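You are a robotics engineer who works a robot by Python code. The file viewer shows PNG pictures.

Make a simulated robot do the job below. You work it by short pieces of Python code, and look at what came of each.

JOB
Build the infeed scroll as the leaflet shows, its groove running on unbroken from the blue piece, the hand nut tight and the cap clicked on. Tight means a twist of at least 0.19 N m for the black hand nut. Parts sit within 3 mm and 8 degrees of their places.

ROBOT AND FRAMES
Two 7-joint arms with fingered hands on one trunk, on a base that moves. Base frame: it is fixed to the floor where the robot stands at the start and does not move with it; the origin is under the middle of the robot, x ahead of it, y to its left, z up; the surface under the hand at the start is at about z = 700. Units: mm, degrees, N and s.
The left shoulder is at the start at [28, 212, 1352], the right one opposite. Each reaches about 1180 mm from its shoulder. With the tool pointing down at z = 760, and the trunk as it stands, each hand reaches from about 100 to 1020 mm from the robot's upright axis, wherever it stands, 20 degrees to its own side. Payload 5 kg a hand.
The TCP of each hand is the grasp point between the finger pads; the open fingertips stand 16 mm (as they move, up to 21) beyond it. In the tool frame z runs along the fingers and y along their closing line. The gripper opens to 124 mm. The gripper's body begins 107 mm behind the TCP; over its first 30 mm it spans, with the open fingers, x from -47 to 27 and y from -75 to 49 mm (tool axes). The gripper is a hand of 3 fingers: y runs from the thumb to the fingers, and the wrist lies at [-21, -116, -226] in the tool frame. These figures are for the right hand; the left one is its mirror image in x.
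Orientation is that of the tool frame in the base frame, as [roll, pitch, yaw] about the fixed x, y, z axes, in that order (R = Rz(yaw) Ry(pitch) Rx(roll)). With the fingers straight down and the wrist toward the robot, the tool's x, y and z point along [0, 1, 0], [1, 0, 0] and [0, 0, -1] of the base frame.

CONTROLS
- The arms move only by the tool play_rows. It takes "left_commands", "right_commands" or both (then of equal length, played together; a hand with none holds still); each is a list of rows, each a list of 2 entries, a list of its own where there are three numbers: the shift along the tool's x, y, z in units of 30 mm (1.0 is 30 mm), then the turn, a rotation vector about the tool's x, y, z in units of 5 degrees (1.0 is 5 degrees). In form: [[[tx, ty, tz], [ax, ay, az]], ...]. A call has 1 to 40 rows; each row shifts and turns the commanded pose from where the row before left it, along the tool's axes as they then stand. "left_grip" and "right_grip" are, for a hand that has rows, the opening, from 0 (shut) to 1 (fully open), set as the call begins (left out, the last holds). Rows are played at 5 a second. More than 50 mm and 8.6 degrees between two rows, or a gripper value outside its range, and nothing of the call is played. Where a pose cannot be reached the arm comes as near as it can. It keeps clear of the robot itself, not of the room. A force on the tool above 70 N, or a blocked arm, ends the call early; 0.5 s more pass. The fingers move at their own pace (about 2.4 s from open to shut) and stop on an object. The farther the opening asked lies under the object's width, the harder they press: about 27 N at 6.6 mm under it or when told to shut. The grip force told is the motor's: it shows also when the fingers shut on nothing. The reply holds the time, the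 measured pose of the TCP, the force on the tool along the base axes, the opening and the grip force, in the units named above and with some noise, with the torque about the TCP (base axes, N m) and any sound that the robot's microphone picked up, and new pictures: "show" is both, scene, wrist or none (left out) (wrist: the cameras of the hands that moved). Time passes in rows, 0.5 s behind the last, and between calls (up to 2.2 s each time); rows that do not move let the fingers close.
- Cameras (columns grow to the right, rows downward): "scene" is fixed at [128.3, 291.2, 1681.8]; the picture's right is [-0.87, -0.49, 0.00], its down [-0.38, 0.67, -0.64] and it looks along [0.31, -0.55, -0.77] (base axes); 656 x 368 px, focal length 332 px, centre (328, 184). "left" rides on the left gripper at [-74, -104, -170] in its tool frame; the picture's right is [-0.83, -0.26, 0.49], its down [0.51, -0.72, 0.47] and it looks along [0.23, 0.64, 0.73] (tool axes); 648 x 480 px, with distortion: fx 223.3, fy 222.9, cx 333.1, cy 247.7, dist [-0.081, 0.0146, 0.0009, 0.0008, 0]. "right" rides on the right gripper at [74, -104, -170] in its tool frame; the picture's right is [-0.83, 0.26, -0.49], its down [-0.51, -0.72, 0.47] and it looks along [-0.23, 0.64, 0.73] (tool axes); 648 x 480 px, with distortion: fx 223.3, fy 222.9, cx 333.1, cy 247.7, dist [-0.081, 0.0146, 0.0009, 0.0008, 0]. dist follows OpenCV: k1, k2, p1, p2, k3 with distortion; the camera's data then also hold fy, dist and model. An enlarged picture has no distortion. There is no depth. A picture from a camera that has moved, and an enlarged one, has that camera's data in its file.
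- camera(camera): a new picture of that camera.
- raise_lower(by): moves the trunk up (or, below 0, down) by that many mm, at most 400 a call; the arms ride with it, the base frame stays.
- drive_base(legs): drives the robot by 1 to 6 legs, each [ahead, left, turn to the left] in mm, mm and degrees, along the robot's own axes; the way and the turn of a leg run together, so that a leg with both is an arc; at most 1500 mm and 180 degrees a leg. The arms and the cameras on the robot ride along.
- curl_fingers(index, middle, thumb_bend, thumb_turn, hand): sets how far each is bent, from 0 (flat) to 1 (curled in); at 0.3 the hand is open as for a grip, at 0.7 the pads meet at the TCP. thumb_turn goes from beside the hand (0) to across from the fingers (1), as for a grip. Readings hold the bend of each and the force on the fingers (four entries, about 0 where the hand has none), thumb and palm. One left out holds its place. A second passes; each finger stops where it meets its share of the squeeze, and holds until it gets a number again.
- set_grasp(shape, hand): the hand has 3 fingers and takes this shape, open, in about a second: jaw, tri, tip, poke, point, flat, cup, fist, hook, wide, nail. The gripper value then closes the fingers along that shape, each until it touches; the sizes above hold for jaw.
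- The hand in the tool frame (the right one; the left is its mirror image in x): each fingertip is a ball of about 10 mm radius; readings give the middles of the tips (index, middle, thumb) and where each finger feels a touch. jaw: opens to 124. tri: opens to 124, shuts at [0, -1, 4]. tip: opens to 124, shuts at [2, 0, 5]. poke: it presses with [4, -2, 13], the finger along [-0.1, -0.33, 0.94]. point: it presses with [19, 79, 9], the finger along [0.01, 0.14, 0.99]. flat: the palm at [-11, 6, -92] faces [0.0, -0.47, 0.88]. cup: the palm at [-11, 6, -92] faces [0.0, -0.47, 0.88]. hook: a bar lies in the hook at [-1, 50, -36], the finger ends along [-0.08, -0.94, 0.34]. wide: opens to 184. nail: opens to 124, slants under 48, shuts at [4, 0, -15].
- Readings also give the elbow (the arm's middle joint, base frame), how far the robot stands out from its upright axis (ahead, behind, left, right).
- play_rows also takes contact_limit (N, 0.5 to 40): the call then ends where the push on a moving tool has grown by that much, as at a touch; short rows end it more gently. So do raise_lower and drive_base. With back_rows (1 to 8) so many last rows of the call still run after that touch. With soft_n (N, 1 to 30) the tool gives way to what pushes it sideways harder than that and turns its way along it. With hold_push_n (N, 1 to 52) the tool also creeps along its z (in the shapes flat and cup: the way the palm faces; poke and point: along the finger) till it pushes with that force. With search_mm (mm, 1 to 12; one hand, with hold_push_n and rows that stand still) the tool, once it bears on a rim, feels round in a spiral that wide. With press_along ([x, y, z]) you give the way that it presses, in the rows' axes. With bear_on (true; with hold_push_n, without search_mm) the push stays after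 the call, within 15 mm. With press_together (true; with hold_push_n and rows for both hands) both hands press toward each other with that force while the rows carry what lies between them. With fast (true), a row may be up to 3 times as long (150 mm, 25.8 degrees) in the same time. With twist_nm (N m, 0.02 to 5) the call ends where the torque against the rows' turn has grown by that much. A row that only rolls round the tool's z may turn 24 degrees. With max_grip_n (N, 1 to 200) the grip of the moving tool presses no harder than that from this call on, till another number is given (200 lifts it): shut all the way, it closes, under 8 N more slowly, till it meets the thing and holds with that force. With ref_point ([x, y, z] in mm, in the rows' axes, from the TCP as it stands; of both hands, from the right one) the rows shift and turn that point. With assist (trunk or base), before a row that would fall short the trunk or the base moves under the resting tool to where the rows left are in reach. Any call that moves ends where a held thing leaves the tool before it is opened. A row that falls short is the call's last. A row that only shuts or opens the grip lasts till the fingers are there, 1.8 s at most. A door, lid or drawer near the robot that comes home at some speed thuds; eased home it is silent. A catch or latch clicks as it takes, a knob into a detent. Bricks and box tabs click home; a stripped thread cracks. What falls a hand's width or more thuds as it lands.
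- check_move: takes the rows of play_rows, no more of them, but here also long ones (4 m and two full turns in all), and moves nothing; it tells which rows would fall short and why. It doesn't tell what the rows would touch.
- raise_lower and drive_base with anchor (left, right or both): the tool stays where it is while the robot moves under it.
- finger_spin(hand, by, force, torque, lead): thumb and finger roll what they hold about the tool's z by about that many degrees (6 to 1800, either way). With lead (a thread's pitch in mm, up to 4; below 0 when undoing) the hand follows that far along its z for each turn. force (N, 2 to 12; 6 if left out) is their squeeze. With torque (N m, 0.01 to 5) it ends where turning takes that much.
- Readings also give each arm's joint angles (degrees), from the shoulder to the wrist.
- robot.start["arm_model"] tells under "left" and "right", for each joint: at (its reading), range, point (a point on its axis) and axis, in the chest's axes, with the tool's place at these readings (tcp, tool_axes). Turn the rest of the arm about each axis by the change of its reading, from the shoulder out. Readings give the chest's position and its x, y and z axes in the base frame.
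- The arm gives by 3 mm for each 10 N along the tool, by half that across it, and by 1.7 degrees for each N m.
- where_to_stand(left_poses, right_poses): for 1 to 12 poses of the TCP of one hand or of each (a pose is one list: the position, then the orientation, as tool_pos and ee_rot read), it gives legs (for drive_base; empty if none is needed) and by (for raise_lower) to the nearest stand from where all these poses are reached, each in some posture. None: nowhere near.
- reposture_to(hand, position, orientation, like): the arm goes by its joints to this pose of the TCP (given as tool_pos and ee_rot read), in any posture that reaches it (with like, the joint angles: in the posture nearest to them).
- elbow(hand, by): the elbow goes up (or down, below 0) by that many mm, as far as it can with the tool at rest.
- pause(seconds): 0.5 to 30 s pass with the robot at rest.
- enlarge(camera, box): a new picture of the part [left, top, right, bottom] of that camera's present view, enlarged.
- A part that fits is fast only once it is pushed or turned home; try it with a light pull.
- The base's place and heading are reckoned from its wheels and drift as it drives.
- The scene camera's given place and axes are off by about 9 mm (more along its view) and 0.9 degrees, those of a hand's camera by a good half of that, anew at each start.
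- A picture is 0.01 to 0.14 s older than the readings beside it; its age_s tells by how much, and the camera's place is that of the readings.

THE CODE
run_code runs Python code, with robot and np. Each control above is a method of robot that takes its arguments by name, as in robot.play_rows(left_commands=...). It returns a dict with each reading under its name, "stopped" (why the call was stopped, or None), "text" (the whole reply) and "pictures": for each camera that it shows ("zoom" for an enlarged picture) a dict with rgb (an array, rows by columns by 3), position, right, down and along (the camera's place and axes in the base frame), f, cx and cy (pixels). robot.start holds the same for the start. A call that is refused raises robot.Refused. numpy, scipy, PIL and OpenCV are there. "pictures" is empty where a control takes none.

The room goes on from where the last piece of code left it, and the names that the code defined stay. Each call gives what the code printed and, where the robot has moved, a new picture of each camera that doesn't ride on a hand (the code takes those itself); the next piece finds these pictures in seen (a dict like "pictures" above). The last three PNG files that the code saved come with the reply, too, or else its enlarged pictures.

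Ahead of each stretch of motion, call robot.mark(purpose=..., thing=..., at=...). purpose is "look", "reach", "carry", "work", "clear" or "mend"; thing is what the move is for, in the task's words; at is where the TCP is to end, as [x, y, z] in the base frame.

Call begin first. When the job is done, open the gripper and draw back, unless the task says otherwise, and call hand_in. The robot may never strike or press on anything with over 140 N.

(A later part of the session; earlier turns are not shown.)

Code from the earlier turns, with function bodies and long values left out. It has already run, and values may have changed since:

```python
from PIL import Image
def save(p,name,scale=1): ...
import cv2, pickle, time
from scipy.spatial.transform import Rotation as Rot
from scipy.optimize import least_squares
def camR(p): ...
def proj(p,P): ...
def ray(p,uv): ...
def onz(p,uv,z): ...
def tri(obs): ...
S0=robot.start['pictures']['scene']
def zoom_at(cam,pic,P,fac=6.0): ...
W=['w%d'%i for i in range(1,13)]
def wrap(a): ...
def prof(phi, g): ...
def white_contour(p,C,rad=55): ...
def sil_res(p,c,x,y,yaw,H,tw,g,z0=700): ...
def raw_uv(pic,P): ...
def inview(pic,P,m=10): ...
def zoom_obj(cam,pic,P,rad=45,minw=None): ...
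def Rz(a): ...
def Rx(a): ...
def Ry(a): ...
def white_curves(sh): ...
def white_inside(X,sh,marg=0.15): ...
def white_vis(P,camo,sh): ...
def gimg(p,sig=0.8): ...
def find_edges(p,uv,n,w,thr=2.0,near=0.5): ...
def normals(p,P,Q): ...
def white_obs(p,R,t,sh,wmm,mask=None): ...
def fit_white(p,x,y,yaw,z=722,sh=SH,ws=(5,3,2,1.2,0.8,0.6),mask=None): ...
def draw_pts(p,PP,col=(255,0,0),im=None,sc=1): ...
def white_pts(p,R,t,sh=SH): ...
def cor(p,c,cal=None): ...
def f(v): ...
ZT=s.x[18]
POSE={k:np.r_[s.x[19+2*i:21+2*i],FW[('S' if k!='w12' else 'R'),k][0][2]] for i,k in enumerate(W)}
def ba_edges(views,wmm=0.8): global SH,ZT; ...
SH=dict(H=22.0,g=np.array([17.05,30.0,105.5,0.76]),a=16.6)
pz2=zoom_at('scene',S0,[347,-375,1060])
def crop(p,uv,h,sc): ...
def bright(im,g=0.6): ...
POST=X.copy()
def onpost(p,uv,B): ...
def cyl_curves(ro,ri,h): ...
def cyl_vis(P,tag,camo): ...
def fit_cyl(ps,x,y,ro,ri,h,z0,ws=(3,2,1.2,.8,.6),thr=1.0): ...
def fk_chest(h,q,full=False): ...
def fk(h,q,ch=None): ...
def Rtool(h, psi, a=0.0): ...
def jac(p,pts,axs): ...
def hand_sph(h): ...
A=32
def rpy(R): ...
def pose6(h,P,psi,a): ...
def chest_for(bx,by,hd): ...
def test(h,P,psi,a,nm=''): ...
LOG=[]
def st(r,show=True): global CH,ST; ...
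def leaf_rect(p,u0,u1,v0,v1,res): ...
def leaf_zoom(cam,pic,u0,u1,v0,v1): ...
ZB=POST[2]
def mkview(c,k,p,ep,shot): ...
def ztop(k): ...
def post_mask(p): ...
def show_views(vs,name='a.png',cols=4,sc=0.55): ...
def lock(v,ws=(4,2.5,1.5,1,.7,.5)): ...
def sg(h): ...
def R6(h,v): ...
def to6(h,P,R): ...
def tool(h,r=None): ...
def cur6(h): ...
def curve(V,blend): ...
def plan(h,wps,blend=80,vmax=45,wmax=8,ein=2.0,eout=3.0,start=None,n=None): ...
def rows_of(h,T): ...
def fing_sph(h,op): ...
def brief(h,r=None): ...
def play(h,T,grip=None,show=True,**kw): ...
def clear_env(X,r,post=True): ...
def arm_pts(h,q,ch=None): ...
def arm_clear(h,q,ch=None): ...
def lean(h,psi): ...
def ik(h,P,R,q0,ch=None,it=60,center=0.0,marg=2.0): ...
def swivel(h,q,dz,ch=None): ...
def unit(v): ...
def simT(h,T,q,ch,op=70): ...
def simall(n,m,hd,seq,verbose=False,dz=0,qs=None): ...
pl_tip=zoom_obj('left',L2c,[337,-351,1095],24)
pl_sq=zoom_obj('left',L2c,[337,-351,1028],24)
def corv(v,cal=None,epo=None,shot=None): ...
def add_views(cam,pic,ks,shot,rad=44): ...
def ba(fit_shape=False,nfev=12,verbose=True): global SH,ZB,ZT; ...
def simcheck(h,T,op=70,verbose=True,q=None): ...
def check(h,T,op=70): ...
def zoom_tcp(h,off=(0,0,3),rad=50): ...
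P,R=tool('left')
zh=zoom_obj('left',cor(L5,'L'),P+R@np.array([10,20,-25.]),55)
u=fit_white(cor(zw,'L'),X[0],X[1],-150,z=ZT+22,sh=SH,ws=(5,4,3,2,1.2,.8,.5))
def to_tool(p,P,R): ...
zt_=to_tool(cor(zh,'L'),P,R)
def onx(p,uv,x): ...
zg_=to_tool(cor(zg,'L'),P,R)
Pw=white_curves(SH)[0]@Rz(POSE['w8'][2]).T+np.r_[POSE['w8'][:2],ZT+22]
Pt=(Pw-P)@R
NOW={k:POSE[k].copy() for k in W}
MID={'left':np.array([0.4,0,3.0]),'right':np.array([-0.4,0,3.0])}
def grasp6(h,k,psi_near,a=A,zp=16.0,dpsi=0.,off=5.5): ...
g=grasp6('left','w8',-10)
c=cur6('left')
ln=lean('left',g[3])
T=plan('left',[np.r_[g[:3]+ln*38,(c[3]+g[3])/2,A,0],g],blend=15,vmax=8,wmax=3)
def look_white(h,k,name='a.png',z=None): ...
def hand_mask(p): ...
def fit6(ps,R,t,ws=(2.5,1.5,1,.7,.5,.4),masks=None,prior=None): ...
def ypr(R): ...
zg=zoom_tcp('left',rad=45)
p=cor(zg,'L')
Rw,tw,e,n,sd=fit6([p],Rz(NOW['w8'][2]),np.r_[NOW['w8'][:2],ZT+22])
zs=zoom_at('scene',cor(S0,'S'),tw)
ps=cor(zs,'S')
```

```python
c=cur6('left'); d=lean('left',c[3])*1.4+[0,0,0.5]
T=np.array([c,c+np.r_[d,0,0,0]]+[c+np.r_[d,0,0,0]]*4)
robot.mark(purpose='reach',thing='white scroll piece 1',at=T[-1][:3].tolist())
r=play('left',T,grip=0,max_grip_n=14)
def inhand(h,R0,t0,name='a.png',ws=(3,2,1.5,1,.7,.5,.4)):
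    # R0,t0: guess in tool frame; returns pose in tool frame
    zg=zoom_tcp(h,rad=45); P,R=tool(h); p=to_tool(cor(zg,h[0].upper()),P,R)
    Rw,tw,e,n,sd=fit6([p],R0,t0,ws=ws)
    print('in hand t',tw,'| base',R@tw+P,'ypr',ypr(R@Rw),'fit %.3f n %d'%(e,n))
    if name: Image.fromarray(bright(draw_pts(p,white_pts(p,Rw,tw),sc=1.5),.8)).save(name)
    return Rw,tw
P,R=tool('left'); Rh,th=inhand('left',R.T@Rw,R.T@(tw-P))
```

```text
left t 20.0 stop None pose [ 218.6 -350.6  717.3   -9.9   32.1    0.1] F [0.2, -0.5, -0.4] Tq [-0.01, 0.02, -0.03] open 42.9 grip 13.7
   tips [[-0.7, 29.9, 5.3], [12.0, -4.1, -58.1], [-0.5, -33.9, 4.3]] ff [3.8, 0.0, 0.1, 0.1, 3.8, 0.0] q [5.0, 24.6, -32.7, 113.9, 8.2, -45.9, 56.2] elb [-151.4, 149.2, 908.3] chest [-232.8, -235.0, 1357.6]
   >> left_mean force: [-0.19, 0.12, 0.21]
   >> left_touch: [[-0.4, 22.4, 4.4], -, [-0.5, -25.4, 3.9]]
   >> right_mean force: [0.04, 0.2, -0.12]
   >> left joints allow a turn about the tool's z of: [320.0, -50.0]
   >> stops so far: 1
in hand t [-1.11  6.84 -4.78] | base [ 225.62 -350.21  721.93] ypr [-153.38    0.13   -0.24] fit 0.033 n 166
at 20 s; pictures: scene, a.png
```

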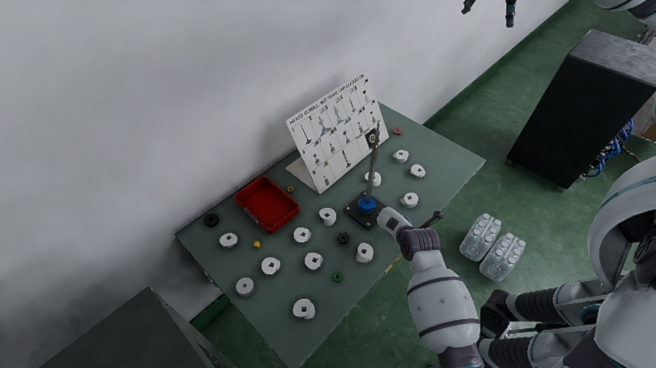

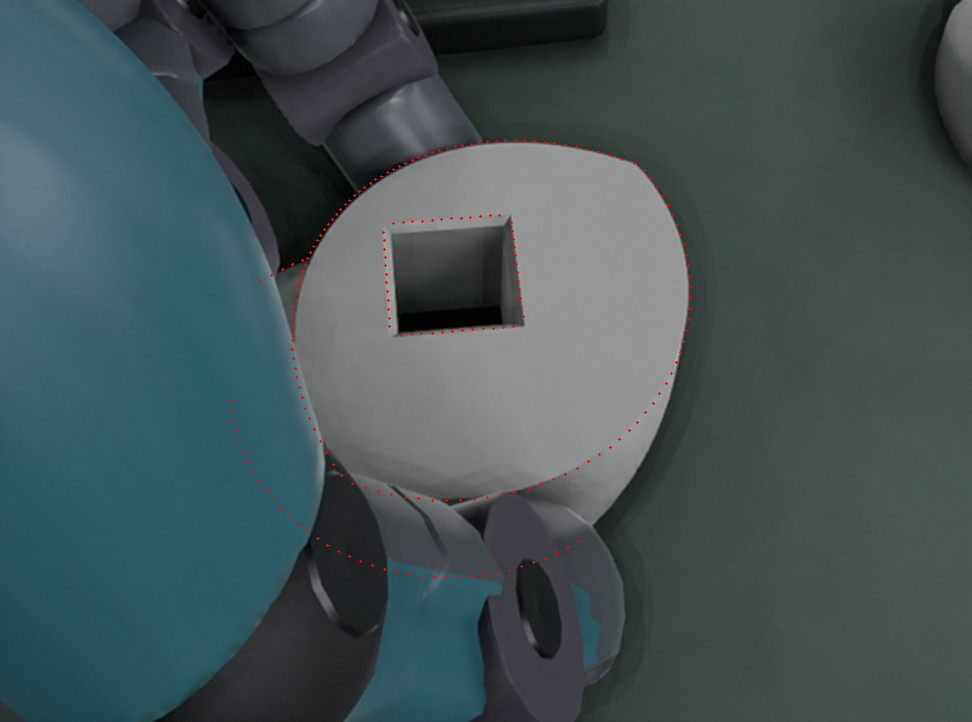

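```python
vt=dict(c='L',p=pl_tip,ep=1,shot='L2'); X,e=tri([(corv(vt),np.array([545,188])/1.5),(cor(pz2,'S'),((377+.5)/3.5-.5+228,(350+.5)/3.5-.5))]); print('tip',X,e,POST)
TIP=X.copy()
vq=corv(dict(c='L',p=pl_sq,ep=1,shot='L2'))
for uv in [(274,328),(440,485),(623,398)]:
    d=ray(vq,np.array(uv)/1.5)[0]; best=None
    for az in (30,120,210,300):
        c=POST[:2]+9.9*np.array([np.cos(np.radians(az)),np.sin(np.radians(az))]); z,l=onpost(vq,np.array(uv)/1.5,c)
        if abs(l)<2: print(uv,az,round(z,1),round(l,2))
def held_clear(v,h,hold):
    if hold is None: return {}
    c=R6(h,v)@hold[0]+v[:3]; dz=max(0,c[2]-hold[2]-TIP[2]); dr=max(0,np.hypot(*(c[:2]-POST[:2]))-hold[1]-10)
    return {'held':np.hypot(dz,dr)}
def score(h,T,op,hold=None,stack=0,q=None):
    q,emax,w=simcheck(h,T,op,False,q); c=len(T)+emax*2
    for k,(x,i) in w.items():
        need={'f_table':-5,'cab':45,'f_cab':45,'post':40+stack,'f_post':28+stack,'sing':50}.get(k,30)
        c+=max(0,need-x)*(0.3 if k.startswith(('lim','sing')) else 1)
    if hold is not None: c+=max(0,14+stack-min(held_clear(v,h,hold)['held'] for v in T))
    return c
def route(h,pre,post,op=66,hold=None,stack=0,n=40,seed=0,blend=None,spread=70,**kw):
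    rng=np.random.default_rng(seed); a=np.array(pre[-1] if pre else cur6(h),float); b=np.array(post[0],float); best=None
    bl=blend or [30]*len(pre)+[400]+[30]*(len(post)-1)
    x=np.r_[0,0,0,0.5]
    for i in range(n):
        y=x if i==0 else best[2]+rng.normal(size=4)*np.r_[spread,spread,spread,0.15]*(1 if i<n/2 else 0.35)
        m=a+(b-a)*np.clip(y[3],0,1); m[:3]=(a[:3]+b[:3])/2+y[:3]
        T=plan(h,list(pre)+[m]+list(post),blend=bl,**kw); c=score(h,T,op,hold,stack)+np.linalg.norm(y[:3])*0.003
        if best is None or c<best[0]: best=(c,T,y)
    print('route cost %.1f'%best[0],best[2]); return best[1]
def place6(h,Rh,th,yaw,top,psi_near=None):
    R=Rz(yaw)@Rh.T; v=to6(h,np.asarray(top,float)-R@th,R)
    if psi_near is not None: v[3]=psi_near+wrap(v[3]-psi_near)
    return v
side=place6('left',Rh,th,210,np.r_[POST[:2],TIP[2]+22+14]+lean('left',-6.5)*48); print(side)
c=cur6('left')
T=route('left',[c+[-2,8,45,0,0,0]],[side],op=47,hold=(th,31,22)); check('left',T,47); print(T.round(0))
```

```text
tip [ 337.86 -350.07 1116.04] [0.295976959070259, 0.29597695906993765] [ 339.46 -355.86  754.09]
(274, 328) 30 1023.0 -0.67
(440, 485) 120 1023.9 -0.6
(623, 398) 210 1023.0 -0.48
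[ 337.91 -308.99 1147.41   -6.54   32.37    0.06]
route cost 15.1 [39.88 90.06 85.48  0.79]
rows 13 ikerr 0 q [ 44.  30. -22. 135.  39. -95.  68.] elb [ 128.  130. 1008.] {'f_post': (36, 12), 'f_table': (-1, 0), 'lim4': (37, 9)}
every row is in reach
[[ 219. -351.  717.  -10.   32.    0.]
 [ 218. -349.  728.  -10.   32.    0.]
 [ 219. -341.  761.  -10.   32.    0.]
 [ 231. -327.  802.  -10.   32.    0.]
 [ 245. -312.  842.   -9.   32.    0.]
 [ 260. -297.  881.   -9.   32.    0.]
 [ 274. -282.  921.   -8.   32.    0.]
 [ 288. -271.  962.   -8.   32.    0.]
 [ 302. -266. 1005.   -8.   32.    0.]
 [ 314. -267. 1047.   -7.   32.    0.]
 [ 325. -277. 1090.   -7.   32.    0.]
 [ 333. -293. 1123.   -7.   32.    0.]
 [ 337. -305. 1141.   -7.   32.    0.]
 [ 338. -309. 1147.   -7.   32.    0.]]
at 20 s; pictures: scene
```

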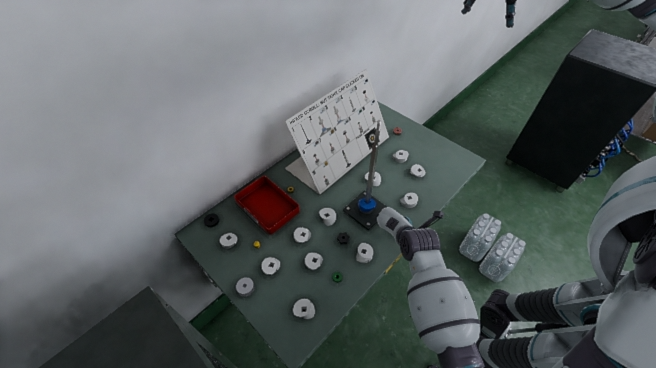

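```python
TIP=np.r_[POST[:2],1110.]
robot.mark(purpose='carry',thing='white scroll piece 1',at=T[-1][:3].tolist())
r=play('left',T)
Rh2,th2=inhand('left',Rh,th,'a.png'); print(th2-th,Rot.from_matrix(Rh2@Rh.T).as_rotvec(degrees=True))
L6=robot.camera(camera='left')['pictures']['left']
zp=zoom_obj('left',cor(L6,'L'),[*POST[:2],1080],60); save(zp,'b.png',2)
```

```text
left t 23.2 stop None pose [ 336.3 -307.1 1148.8   -6.3   32.4   -0.1] F [-0.6, 0.0, 0.3] Tq [-0.03, -0.03, -0.01] open 41.1 grip 14.0
   tips [[-1.3, 29.2, 5.1], [11.5, -3.1, -70.5], [0.7, -32.6, 4.5]] ff [12.5, 0.1, 0.0, 0.0, 12.5, 0.1] q [43.7, 30.3, -21.5, 135.3, 38.7, -95.4, 67.9] elb [126.6, 130.3, 1007.2] chest [-232.8, -235.2, 1356.7]
   >> left_touch: [[-0.8, 22.6, 4.3], -, [-0.6, -24.7, 4.4]]
   >> left joints allow a turn about the tool's z of: [250.0, -90.0]
   >> stops so far: 1
in hand t [-3.24  5.82 -4.82] | base [ 342.06 -307.89 1154.61] ypr [-149.35    0.41   -0.2 ] fit 0.070 n 152
[-2.13 -1.02 -0.04] [-0.23  0.44 -0.23]
at 23 s; pictures: scene, a.png, b.png
```

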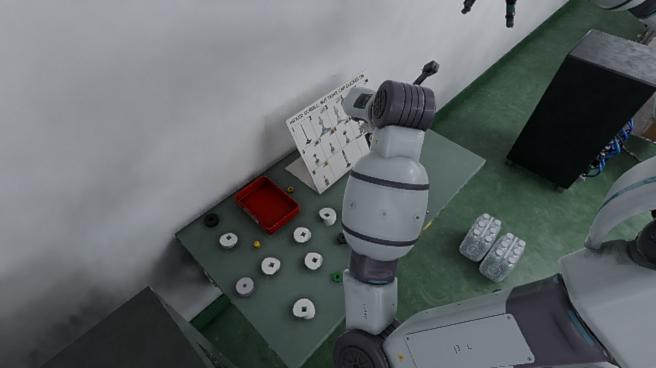

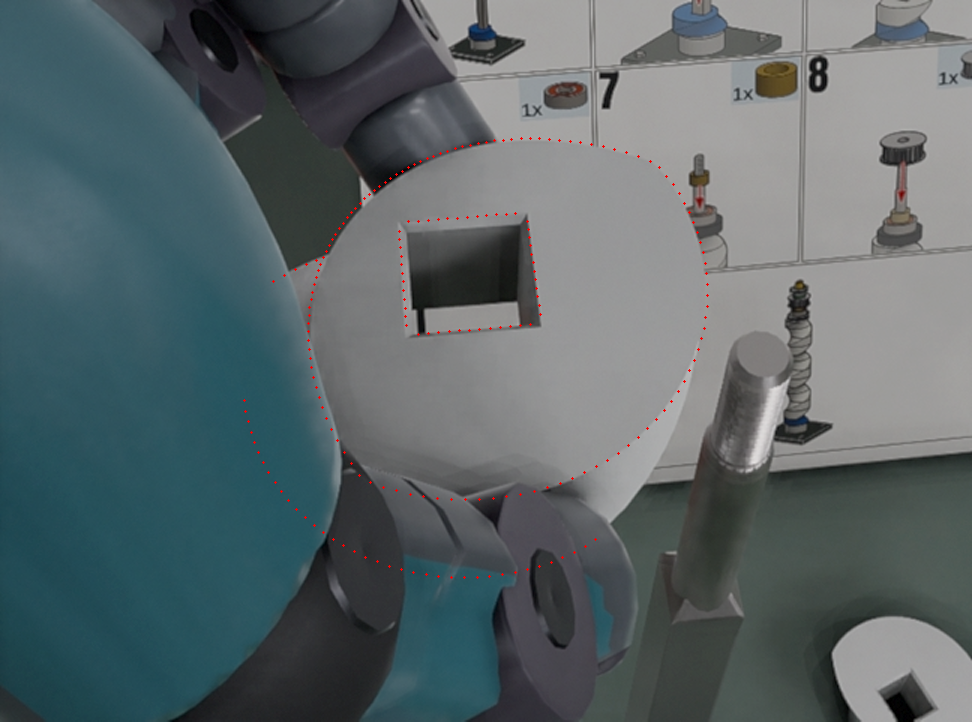

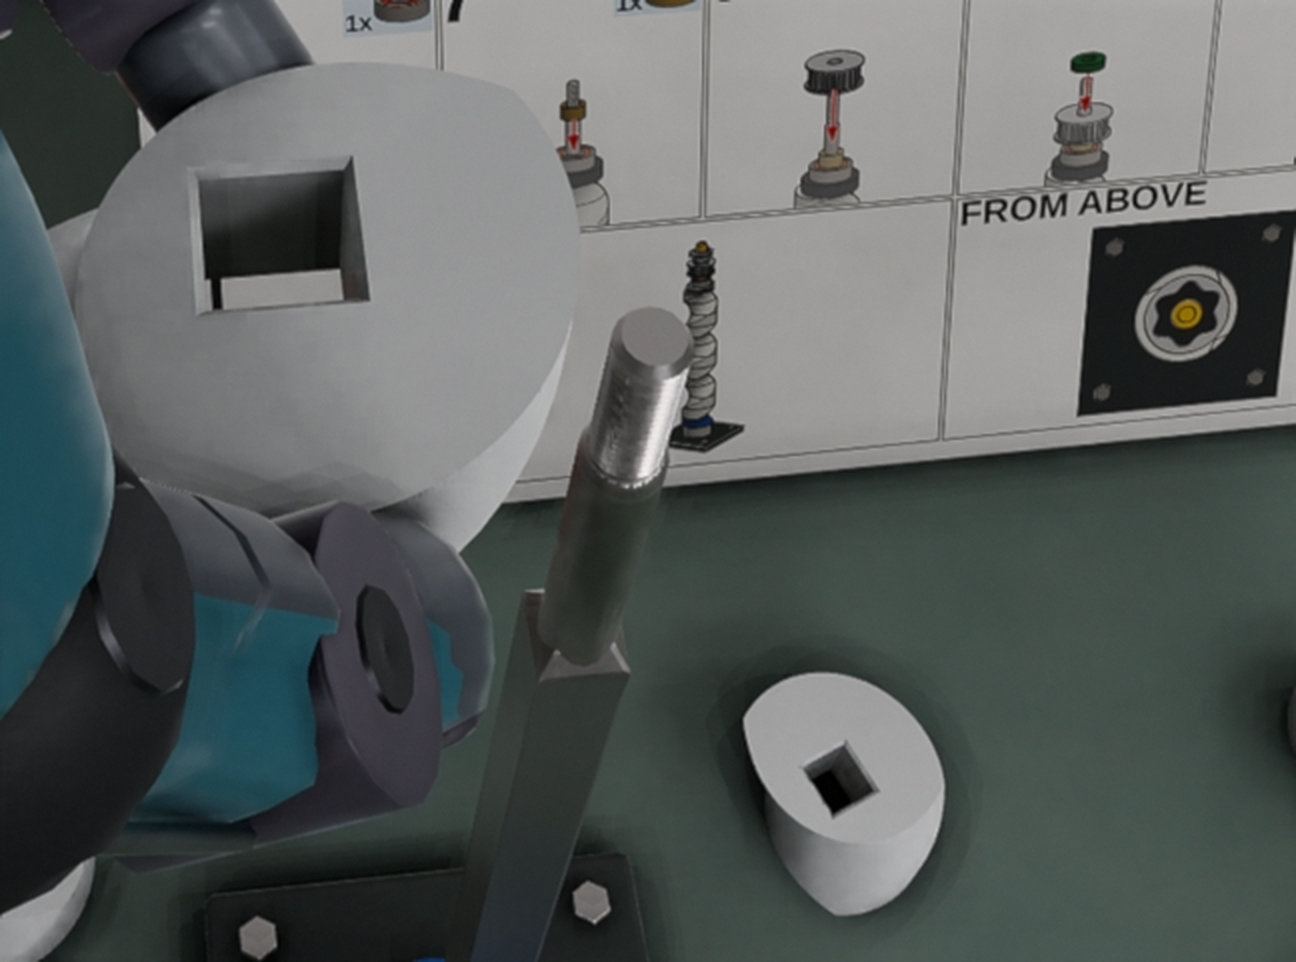

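```python
PG=dict(zt=1110.,zs=1023.3,rt=4.0,rr=5.8,hw=7.0,yaw=120.,zr=1082.)
def post_curves(g,camo,zmin=-1e9,zmax=1e9):
    P=[];Q=[]
    ph=np.radians(np.arange(0,360,12.)); P.append(np.c_[g['rt']*np.cos(ph),g['rt']*np.sin(ph),0*ph+g['zt']]); Q.append(np.c_[g['rt']*np.cos(ph+.01),g['rt']*np.sin(ph+.01),0*ph+g['zt']])
    az=np.arctan2(camo[1],camo[0]); D=np.hypot(*camo[:2]); al=np.arccos(min(.9,5.8/D))
    z=np.linspace(g['zs']+9,g['zr']-4,16)
    for s in(-1,1):
        p=np.c_[0*z+g['rr']*np.cos(az+s*al),0*z+g['rr']*np.sin(az+s*al),z]; P.append(p); Q.append(p+[0,0,.1])
    ca=np.radians(g['yaw']+90*np.arange(5)); C=g['hw']*np.sqrt(2)*np.c_[np.cos(ca),np.sin(ca)]
    C0=9.9*np.c_[np.cos(np.radians(120+90*np.arange(5))),np.sin(np.radians(120+90*np.arange(5)))]
    face=[np.dot((C0[i]+C0[i+1])/2,camo[:2]-(C0[i]+C0[i+1])/2)>0 for i in range(4)]
    z=np.linspace(g['zs']-60,g['zs']-2,16); t=np.linspace(.1,.9,10)[:,None]
    for i in range(4):
        if face[i]!=face[i-1]: p=np.c_[np.tile(C[i],(len(z),1)),z]; P.append(p); Q.append(p+[0,0,.1])
        if face[i]: p=np.c_[C[i]+(C[i+1]-C[i])*t,0*t+g['zs']]; P.append(p); Q.append(p+np.r_[(C[i+1]-C[i])*.01,0])
    return np.vstack(P),np.vstack(Q)
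def fit_post(p,xy,free=('x','y','z'),g=None,ws=(3,2,1.2,.8,.5,.4),zmin=-1e9,mask=None,name=None,sc=2):
    g=dict(g or PG); v=dict(x=xy[0],y=xy[1],z=0.,**g); camo=p['position']-np.r_[xy,0]
    def pts(v):
        P,Q=post_curves(v,camo); o=np.array([v['x'],v['y'],v['z']]); return P+o,Q+o
    for w in ws:
        P,Q=pts(v); uv,n=normals(p,P,Q); ppm=p['f']/((P-p['position'])@p['along'])
        e,ok=find_edges(p,uv,n,max(2,w*np.median(ppm)),thr=1.0); ok&=P[:,2]>zmin
        if mask is not None: ok&=mask(uv)
        def f(x):
            u=dict(v); u.update(zip(free,x)); return np.r_[((proj(p,pts(u)[0][ok])-e[ok])*n[ok]).sum(1)/ppm[ok],u['z']*0.03]
        s=least_squares(f,[v[k] for k in free],loss='cauchy',f_scale=w/5); v.update(zip(free,s.x))
    if name: Image.fromarray(bright(draw_pts(p,pts(v)[0][ok],sc=sc),.8)).save(name)
    print('post fit',{k:round(v[k],2) for k in free},'med %.3f n %d'%(np.median(np.abs(s.fun)),ok.sum()))
    return v
v=fit_post(corv(dict(c='L',p=pl_sq,ep=1,shot='L2')),POST[:2],('x','zs','rr','hw','yaw'),ws=(1,.6,.4,.3,.2),name='a.png',sc=1.5)
v=fit_post(corv(dict(c='L',p=pl_tip,ep=1,shot='L2')),POST[:2],('x','zt','rr','rt'),ws=(1,.6,.4,.3,.2),name='b.png',sc=1.5)
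p=cor(zp,'L'); print(onz(p,np.array([652,337])/2,1110))
v=fit_post(p,onz(p,np.array([652,337])/2,1110)[0][:2],('x','y','z'),ws=(1.2,.8,.5,.4),name='c.png')
```

```text
post fit {'x': np.float64(339.01), 'zs': np.float64(1023.35), 'rr': np.float64(5.92), 'hw': np.float64(7.02), 'yaw': np.float64(120.38)} med 0.023 n 77
post fit {'x': np.float64(338.88), 'zt': np.float64(1111.1), 'rr': np.float64(6.04), 'rt': np.float64(3.96)} med 0.022 n 51
[[ 339.3  -354.54 1110.  ]]
post fit {'x': np.float64(339.64), 'y': np.float64(-354.72), 'z': np.float64(-0.12)} med 0.116 n 113
at 23 s; pictures: a.png, b.png, c.png
```

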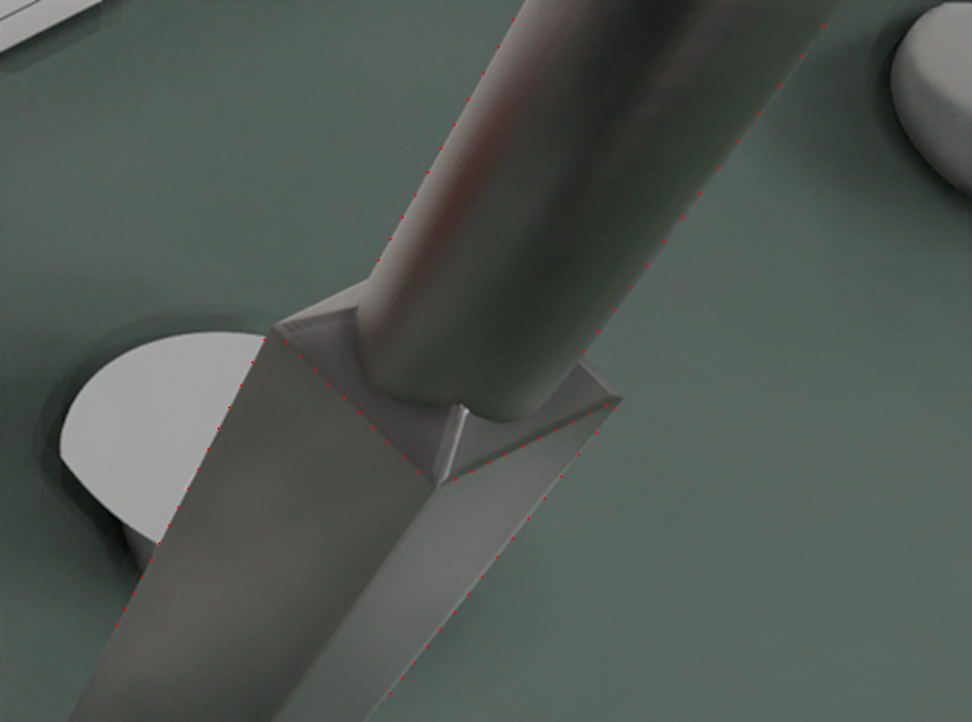

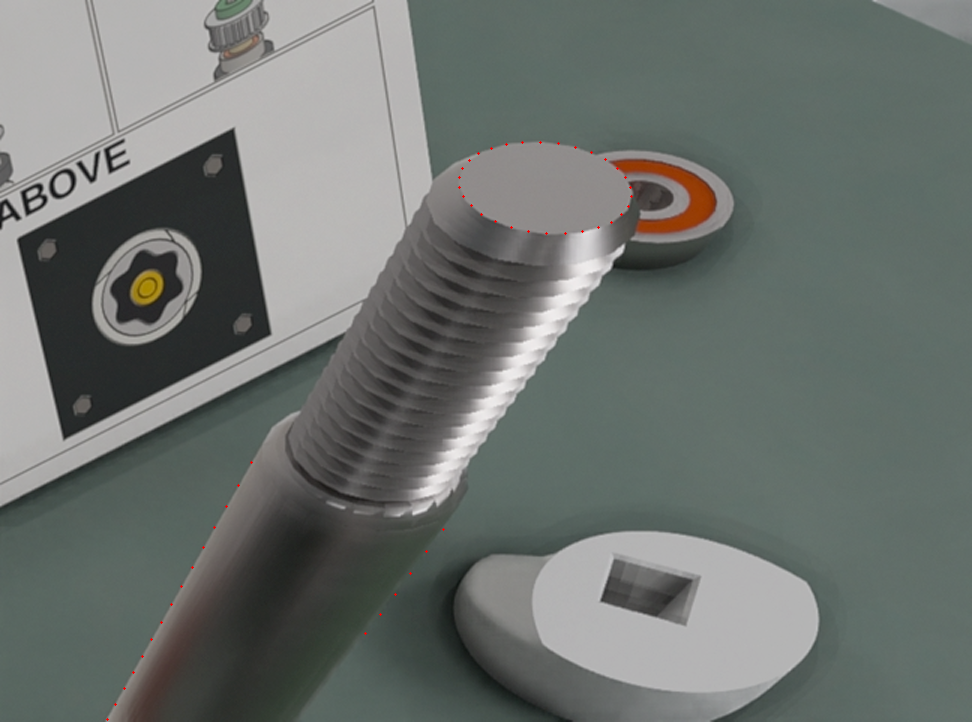

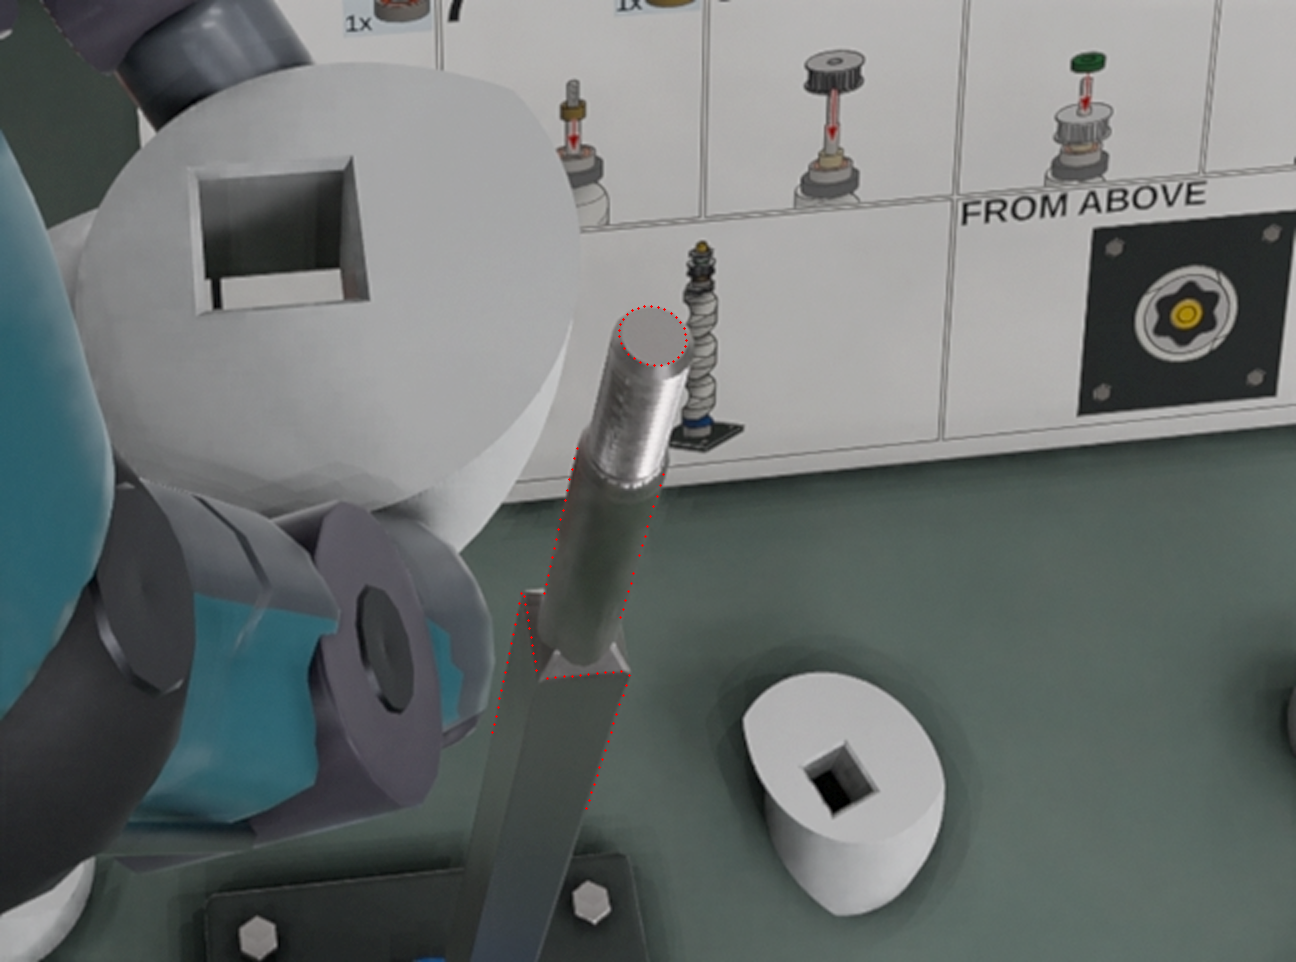

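```python
PG=dict(zt=1111.,zs=1023.3,rt=3.96,rr=5.92,hw=7.0,yaw=120.2,zr=1082.); TIP[2]=1111
P,R=tool('left')
def show_res(p,Rw,tw,w=0.8):
    idx,e,n,ppm=white_obs(p,Rw,tw,SH,w); Pm,Q,tag=white_curves(SH)
    r=((proj(p,Pm[idx]@Rw.T+tw)-e)*n).sum(1)/ppm
    print('top',[(int(-180+3*i),round(x,2)) for i,x in zip(idx,r) if tag[i]==0][::3])
    print('hole',[np.round(np.median(r[(idx>=240+12*j)&(idx<252+12*j)]),2) for j in range(4)])
for rad in (36,45):
    z_=zoom_tcp('left',off=th2,rad=rad); p=to_tool(cor(z_,'L'),P,R)
    Ra,ta,e,n,sd=fit6([p],Rh2,th2,ws=(1,.6,.4,.3)); print(ta,ypr(R@Ra),e,n,sd); show_res(p,Ra,ta)
Image.fromarray(np.clip((cv2.resize(z_['rgb'],None,fx=2,fy=2,interpolation=cv2.INTER_CUBIC).astype(float)-90)*3,0,255).astype(np.uint8)).save('a.png')
```

```text
[-3.05  5.72 -4.59] [-149.99    0.82    1.25] 0.03036264407583329 146 [0.1  0.14 0.21 0.22 0.28 0.3 ]
top [(-180, np.float64(0.05)), (-171, np.float64(0.01)), (-162, np.float64(-0.01)), (-153, np.float64(0.0)), (-144, np.float64(-0.01)), (-132, np.float64(0.06)), (-120, np.float64(-0.04)), (-111, np.float64(0.29)), (-102, np.float64(0.76)), (-93, np.float64(0.38)), (-84, np.float64(0.29)), (-75, np.float64(0.6)), (-60, np.float64(0.37)), (-48, np.float64(0.54)), (-30, np.float64(-0.01)), (-21, np.float64(-0.02)), (-12, np.float64(-0.01)), (-3, np.float64(0.03)), (6, np.float64(0.0)), (15, np.float64(0.03)), (42, np.float64(-0.02)), (51, np.float64(-0.04)), (60, np.float64(-0.06)), (69, np.float64(-0.01)), (78, np.float64(0.0)), (87, np.float64(0.07)), (96, np.float64(0.03)), (105, np.float64(0.06)), (114, np.float64(0.03)), (123, np.float64(-0.04)), (132, np.float64(-0.01)), (141, np.float64(-0.02)), (150, np.float64(0.01)), (159, np.float64(-0.02)), (168, np.float64(-0.01)), (177, np.float64(-0.03))]
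hole [np.float64(-0.02), np.float64(-0.04), np.float64(-0.03), np.float64(0.0)]
[-3.22  5.91 -4.75] [-149.38    0.08   -0.25] 0.05956524180494664 151 [0.16 0.25 0.36 0.26 0.36 0.49]
top [(-180, np.float64(0.13)), (-171, np.float64(0.09)), (-162, np.float64(0.08)), (-153, np.float64(0.04)), (-144, np.float64(0.12)), (-135, np.float64(-0.03)), (-126, np.float64(0.03)), (-117, np.float64(-0.05)), (-108, np.float64(0.33)), (-99, np.float64(0.61)), (-90, np.float64(0.55)), (-81, np.float64(-0.61)), (-72, np.float64(0.04)), (-63, np.float64(0.54)), (-54, np.float64(0.6)), (-45, np.float64(0.29)), (-33, np.float64(-0.53)), (-24, np.float64(-0.66)), (-12, np.float64(-0.3)), (-3, np.float64(-0.22)), (6, np.float64(-0.15)), (15, np.float64(0.02)), (39, np.float64(-0.01)), (48, np.float64(-0.03)), (57, np.float64(-0.02)), (66, np.float64(-0.06)), (75, np.float64(0.01)), (84, np.float64(0.04)), (93, np.float64(-0.02)), (102, np.float64(-0.02)), (111, np.float64(-0.03)), (120, np.float64(0.0)), (129, np.float64(-0.01)), (138, np.float64(0.01)), (147, np.float64(0.04)), (156, np.float64(-0.03)), (165, np.float64(0.02)), (174, np.float64(0.09))]
hole [np.float64(0.06), np.float64(0.41), np.float64(-0.1), np.float64(0.04)]
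at 23 s; pictures: a.png
```

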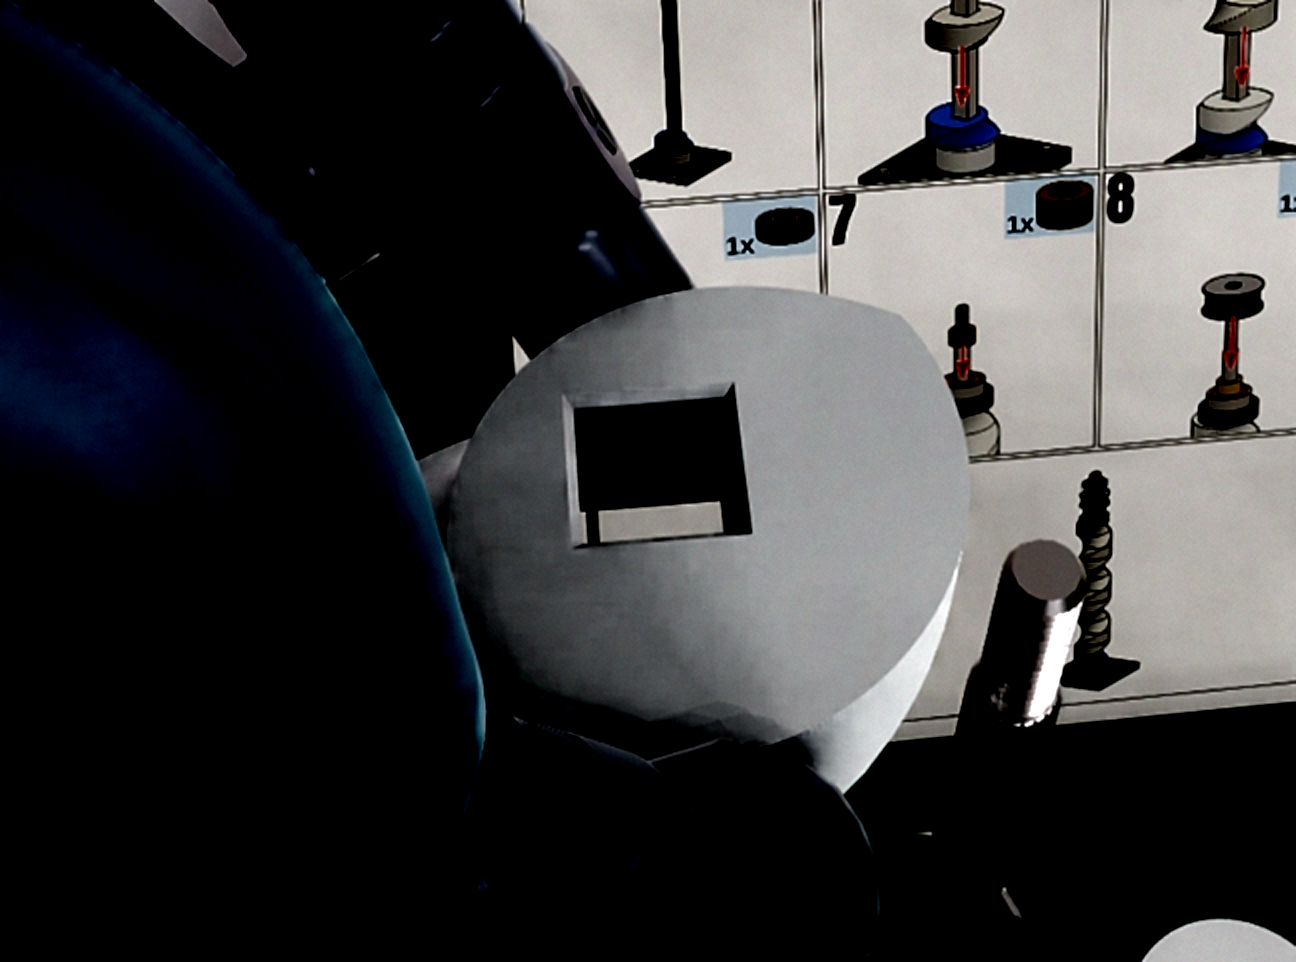

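```python
def inhand(h,R0,t0,name='a.png',wide=True,mask_post=False):
    zg=zoom_tcp(h,off=t0,rad=37); P,R=tool(h); p=to_tool(cor(zg,h[0].upper()),P,R); rng=np.random.default_rng(1)
    masks=None
    if mask_post:
        a,b=proj(p,[t0-R0[:,2]*3,t0+R0[:,2]*60]); d=unit(b-a); ppm=p['f']/np.dot(t0-p['position'],p['along'])
        masks=[lambda uv:~((np.abs((uv-a)@[-d[1],d[0]])<(9+0.06*((uv-a)@d)/ppm)*ppm)&((uv-a)@d>4*ppm))]
    Rw,tw,e,n,sd=fit6([p],R0,t0,ws=(3.5,2.5,1.5,1,.6,.4) if wide else (1.2,.8,.5,.4),masks=masks)
    def qual(Rw,tw):
        idx,ee,nn,ppm=white_obs(p,Rw,tw,SH,.5,None if masks is None else masks[0]); r=((proj(p,white_curves(SH)[0][idx]@Rw.T+tw)-ee)*nn).sum(1)/ppm
        return np.exp(-(r/0.08)**2).sum()
    best=(qual(Rw,tw),Rw,tw,e,n)
    for i in range(10):
        Ra,ta,e,n,sd=fit6([p],Rot.from_rotvec(rng.normal(size=3)*1.0,degrees=True).as_matrix()@best[1],best[2]+rng.normal(size=3)*.3,ws=(.8,.5,.3),masks=masks); qq=qual(Ra,ta)
        if qq>best[0]: best=(qq,Ra,ta,e,n)
    qq,Rw,tw,e,n=best
    print('in hand t',tw,'| base',R@tw+P,'ypr',ypr(R@Rw),'fit %.3f n %d q %.0f'%(e,n,qq))
    if name: Image.fromarray(bright(draw_pts(p,white_pts(p,Rw,tw),sc=1.5),.8)).save(name)
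    return Rw,tw
Rh,th=inhand('left',Rh2,th2,None,False)
PX=np.array([339.3,-354.7])
hov=place6('left',Rh,th,210.2,np.r_[PX,TIP[2]+22+7]); low=place6('left',Rh,th,210.2,np.r_[PX,1038+22]); print(hov,low)
T=plan('left',[hov+[0,0,8,0,0,0],hov],blend=8,vmax=22,ein=1,eout=2); simcheck('left',T,47)
robot.mark(purpose='carry',thing='white scroll piece 1',at=low[:3].tolist())
r=play('left',T)
T=plan('left',[low],vmax=10,ein=1,eout=1); T[1:,:2]=low[:2]; T[1:,3:]=low[3:]
r=play('left',T,contact_limit=4)
Rh2,th2=inhand('left',Rh,th,'a.png',True,True)
```

```text
in hand t [-2.95  5.78 -4.52] | base [ 342.03 -307.79 1154.21] ypr [-150.02    0.84    1.33] fit 0.024 n 144 q 111
[ 333.44 -353.96 1134.74   -5.15   31.82    1.62] [ 333.44 -353.96 1054.74   -5.15   31.82    1.62]
rows 4 ikerr 0 q [ 46.  26. -27. 133.  34. -97.  70.] elb [ 141.   89. 1002.] {'f_post': (10, 4), 'lim4': (43, 0)}
left t 24.5 stop None pose [ 332.6 -353.7 1133.2   -5.4   31.7    1.3] F [1.2, -0.5, -0.7] Tq [-0.01, -0.02, -0.01] open 41.1 grip 13.7
   tips [[-1.3, 29.2, 5.1], [11.5, -3.1, -70.5], [0.7, -32.6, 4.5]] ff [12.6, 0.1, 0.0, 0.0, 12.5, 0.1] q [45.9, 25.8, -27.5, 132.8, 33.6, -96.9, 69.9] elb [138.8, 91.0, 999.3] chest [-232.8, -234.9, 1356.7]
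   >> left_touch: [[-1.1, 22.3, 3.8], -, [-0.4, -24.8, 3.7]]
   >> left joints allow a turn about the tool's z of: [250.0, -80.0]
   >> stops so far: 1
left t 28.0 stop None pose [ 333.7 -354.2 1055.4   -5.2   32.1    1.7] F [-0.3, -1.2, -0.5] Tq [0.0, 0.04, -0.01] open 40.5 grip 13.8
   tips [[-1.3, 29.2, 5.1], [11.5, -3.1, -70.5], [0.7, -32.6, 4.5]] ff [13.1, 0.0, 0.0, 0.0, 12.9, 0.0] q [38.1, 27.9, -29.4, 130.8, 29.0, -87.5, 68.1] elb [88.3, 119.4, 972.4] chest [-231.2, -235.7, 1357.3]
   >> left_touch: [[-0.1, 22.5, 3.2], -, [0.3, -25.4, 4.7]]
   >> left joints allow a turn about the tool's z of: [250.0, -90.0]
   >> stops so far: 1
in hand t [-2.8   6.95 -4.5 ] | base [ 340.74 -354.94 1060.52] ypr [-149.4    -0.09   -0.28] fit 0.033 n 104 q 72
at 28 s; pictures: scene, a.png
```

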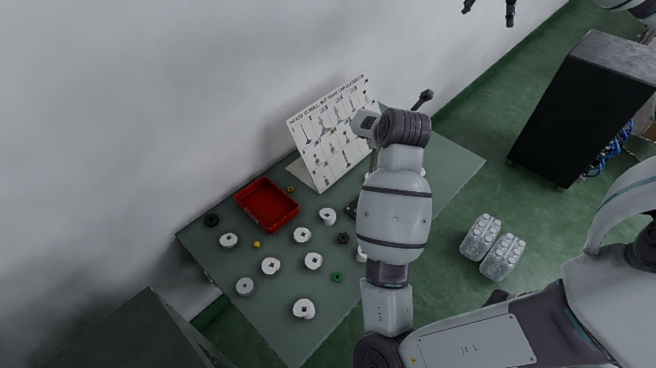

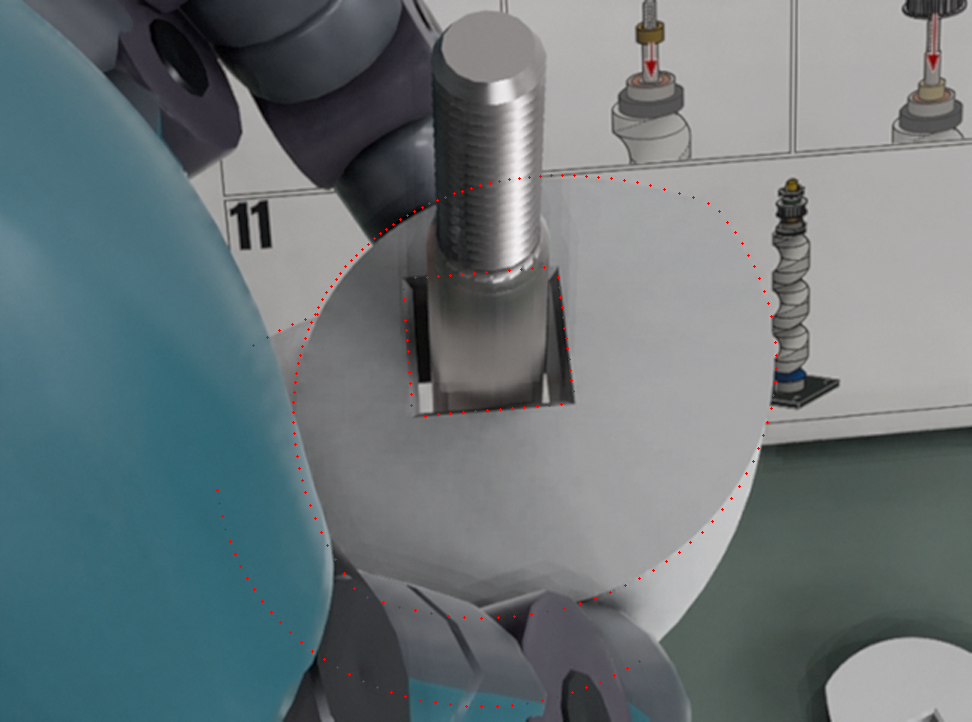

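```python
def see_post(h,zmin,name='b.png',zc=None,rad=36,free=('x','y','z')):
    pic=robot.camera(camera=h)['pictures'][h]; c=h[0].upper()
    z_=zoom_obj(h,cor(pic,c),[*PX,zc or (TIP[2]+zmin)/2],rad)
    return fit_post(cor(z_,c),PX,free,ws=(2.5,1.5,.8,.5,.3),zmin=zmin,name=name,sc=1.5)
v=see_post('left',1066)
v=see_post('left',1066,free=('x','y'))
```

```text
post fit {'x': np.float64(339.34), 'y': np.float64(-354.64), 'z': np.float64(0.06)} med 0.035 n 39
post fit {'x': np.float64(339.37), 'y': np.float64(-354.66)} med 0.036 n 37
at 28 s; pictures: b.png
```

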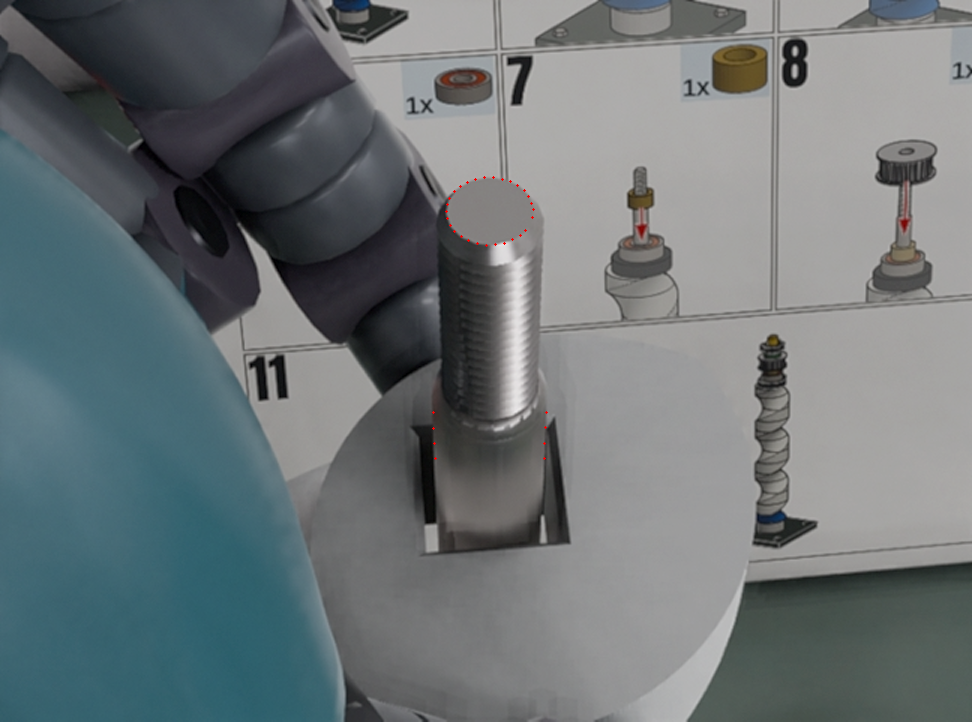

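```python
c=cur6('left'); a=c+[-1.1,0.2,-3,-0.3,0,0]; b=a+[0,0,-42,0,0,0]
T=plan('left',[a,b],blend=1,vmax=8,ein=1,eout=1)
simcheck('left',plan('left',[a,np.r_[a[:2],772,a[3:]]]),47)
robot.mark(purpose='carry',thing='white scroll piece 1',at=[a[0],a[1],771.])
r=play('left',T,contact_limit=6)
Rh2,th2=inhand('left',Rh2,th2,'a.png',True,True)
```

```text
rows 9 ikerr 0 q [ 20.  28. -35. 110.  16. -53.  62.] elb [-35. 144. 926.] {'f_post': (6, 1), 'f_table': (52, 9), 'lim4': (65, 0)}
left t 30.3 stop None pose [ 332.6 -353.9 1011.6   -5.2   32.1    1.7] F [0.4, -0.2, -1.3] Tq [-0.04, 0.01, 0.03] open 40.2 grip 14.2
   tips [[-1.3, 29.2, 5.1], [11.5, -3.1, -70.5], [0.0, -32.1, 4.0]] ff [13.1, 0.0, 0.0, 0.0, 13.1, 0.0] q [33.7, 28.5, -30.3, 129.0, 26.2, -82.1, 66.9] elb [60.4, 128.5, 958.4] chest [-231.2, -235.6, 1357.3]
   >> left_touch: [[-1.5, 23.4, 4.0], -, [-0.8, -24.5, 3.6]]
   >> left joints allow a turn about the tool's z of: [240.0, -40.0]
   >> stops so far: 1
in hand t [-2.93  6.72 -3.04] | base [ 339.29 -355.49 1015.56] ypr [-149.84   -0.37   -0.27] fit 0.022 n 112 q 84
at 30 s; pictures: scene, a.png
```

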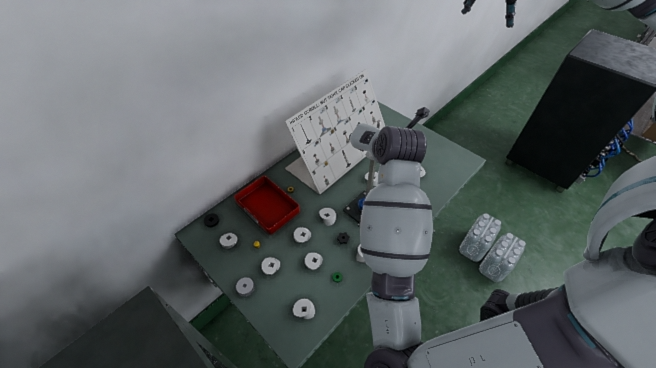

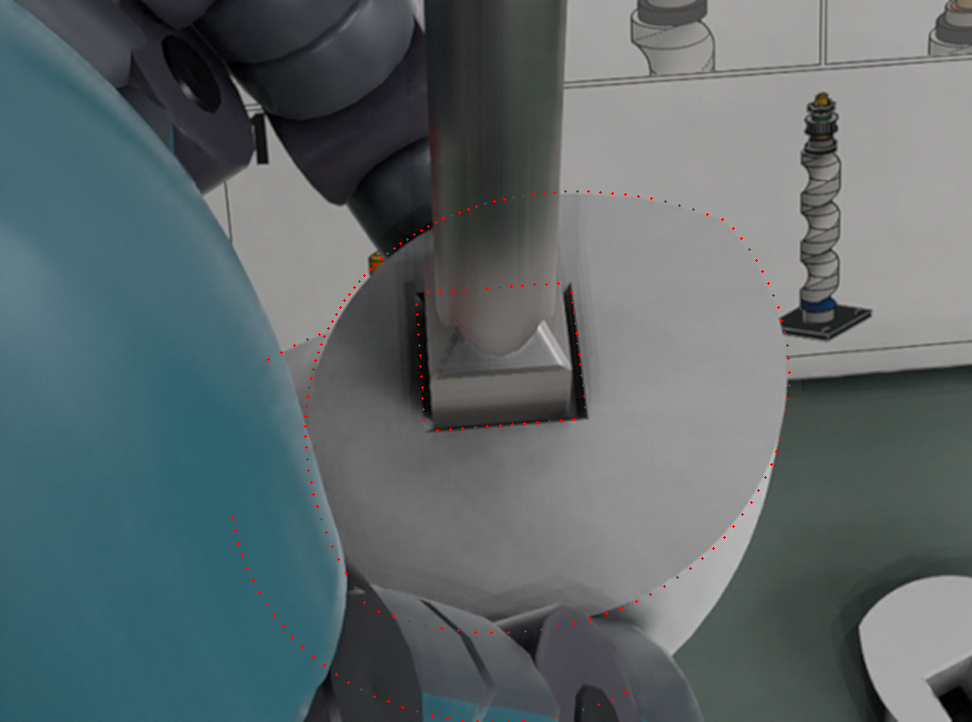

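```python
c=cur6('left'); a=c+[0.1,0,-232,0,0,0]
T=plan('left',[a],vmax=25,ein=2,eout=3)
r=play('left',T)
P,R=tool('left'); top=(R@th2+P)[2]; print(top)
c=cur6('left'); T=plan('left',[c+[0,0,-(top-(ZB+22))-3,0,0,0]],vmax=3,ein=1,eout=1)
r=play('left',T,contact_limit=2.5)
Rh2,th2=inhand('left',Rh2,th2,'a.png',True,True)
```

```text
left t 33.0 stop None pose [ 331.9 -353.4  777.2   -5.3   32.     1.8] F [0.4, -0.4, 0.0] Tq [-0.01, 0.0, 0.01] open 39.8 grip 14.3
   tips [[-1.3, 29.2, 5.1], [11.5, -3.1, -70.5], [0.0, -32.1, 4.0]] ff [14.0, 0.0, 0.1, 0.0, 13.1, 0.0] q [20.1, 27.7, -34.9, 110.6, 16.0, -53.7, 62.1] elb [-37.3, 144.3, 928.6] chest [-231.3, -235.6, 1357.5]
   >> left_touch: [[-0.4, 23.8, 4.2], -, [-0.1, -24.3, 4.1]]
   >> left joints allow a turn about the tool's z of: [50.0, -100.0]
   >> stops so far: 1
781.1480419713339
left t 34.1 stop None pose [ 331.5 -353.   771.5   -5.3   32.     1.7] F [-0.2, 0.0, 2.1] Tq [-0.02, -0.08, 0.01] open 40.0 grip 14.0
   tips [[-1.3, 29.2, 5.1], [11.5, -3.1, -70.5], [0.0, -32.1, 4.0]] ff [13.7, 0.0, 0.0, 0.1, 13.5, 0.0] q [19.9, 27.5, -35.0, 109.8, 15.8, -52.9, 61.9] elb [-37.2, 141.1, 923.1] chest [-231.5, -235.6, 1357.5]
   >> left_touch: [[-1.2, 22.9, 5.5], -, [0.0, -24.7, 4.3]]
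   >> left joints allow a turn about the tool's z of: [50.0, -100.0]
   >> stops so far: 1
in hand t [-4.06  9.   -4.47] | base [ 340.47 -355.06  777.21] ypr [-149.6    -0.16   -0.06] fit 0.020 n 116 q 90
at 34 s; pictures: scene, a.png
```

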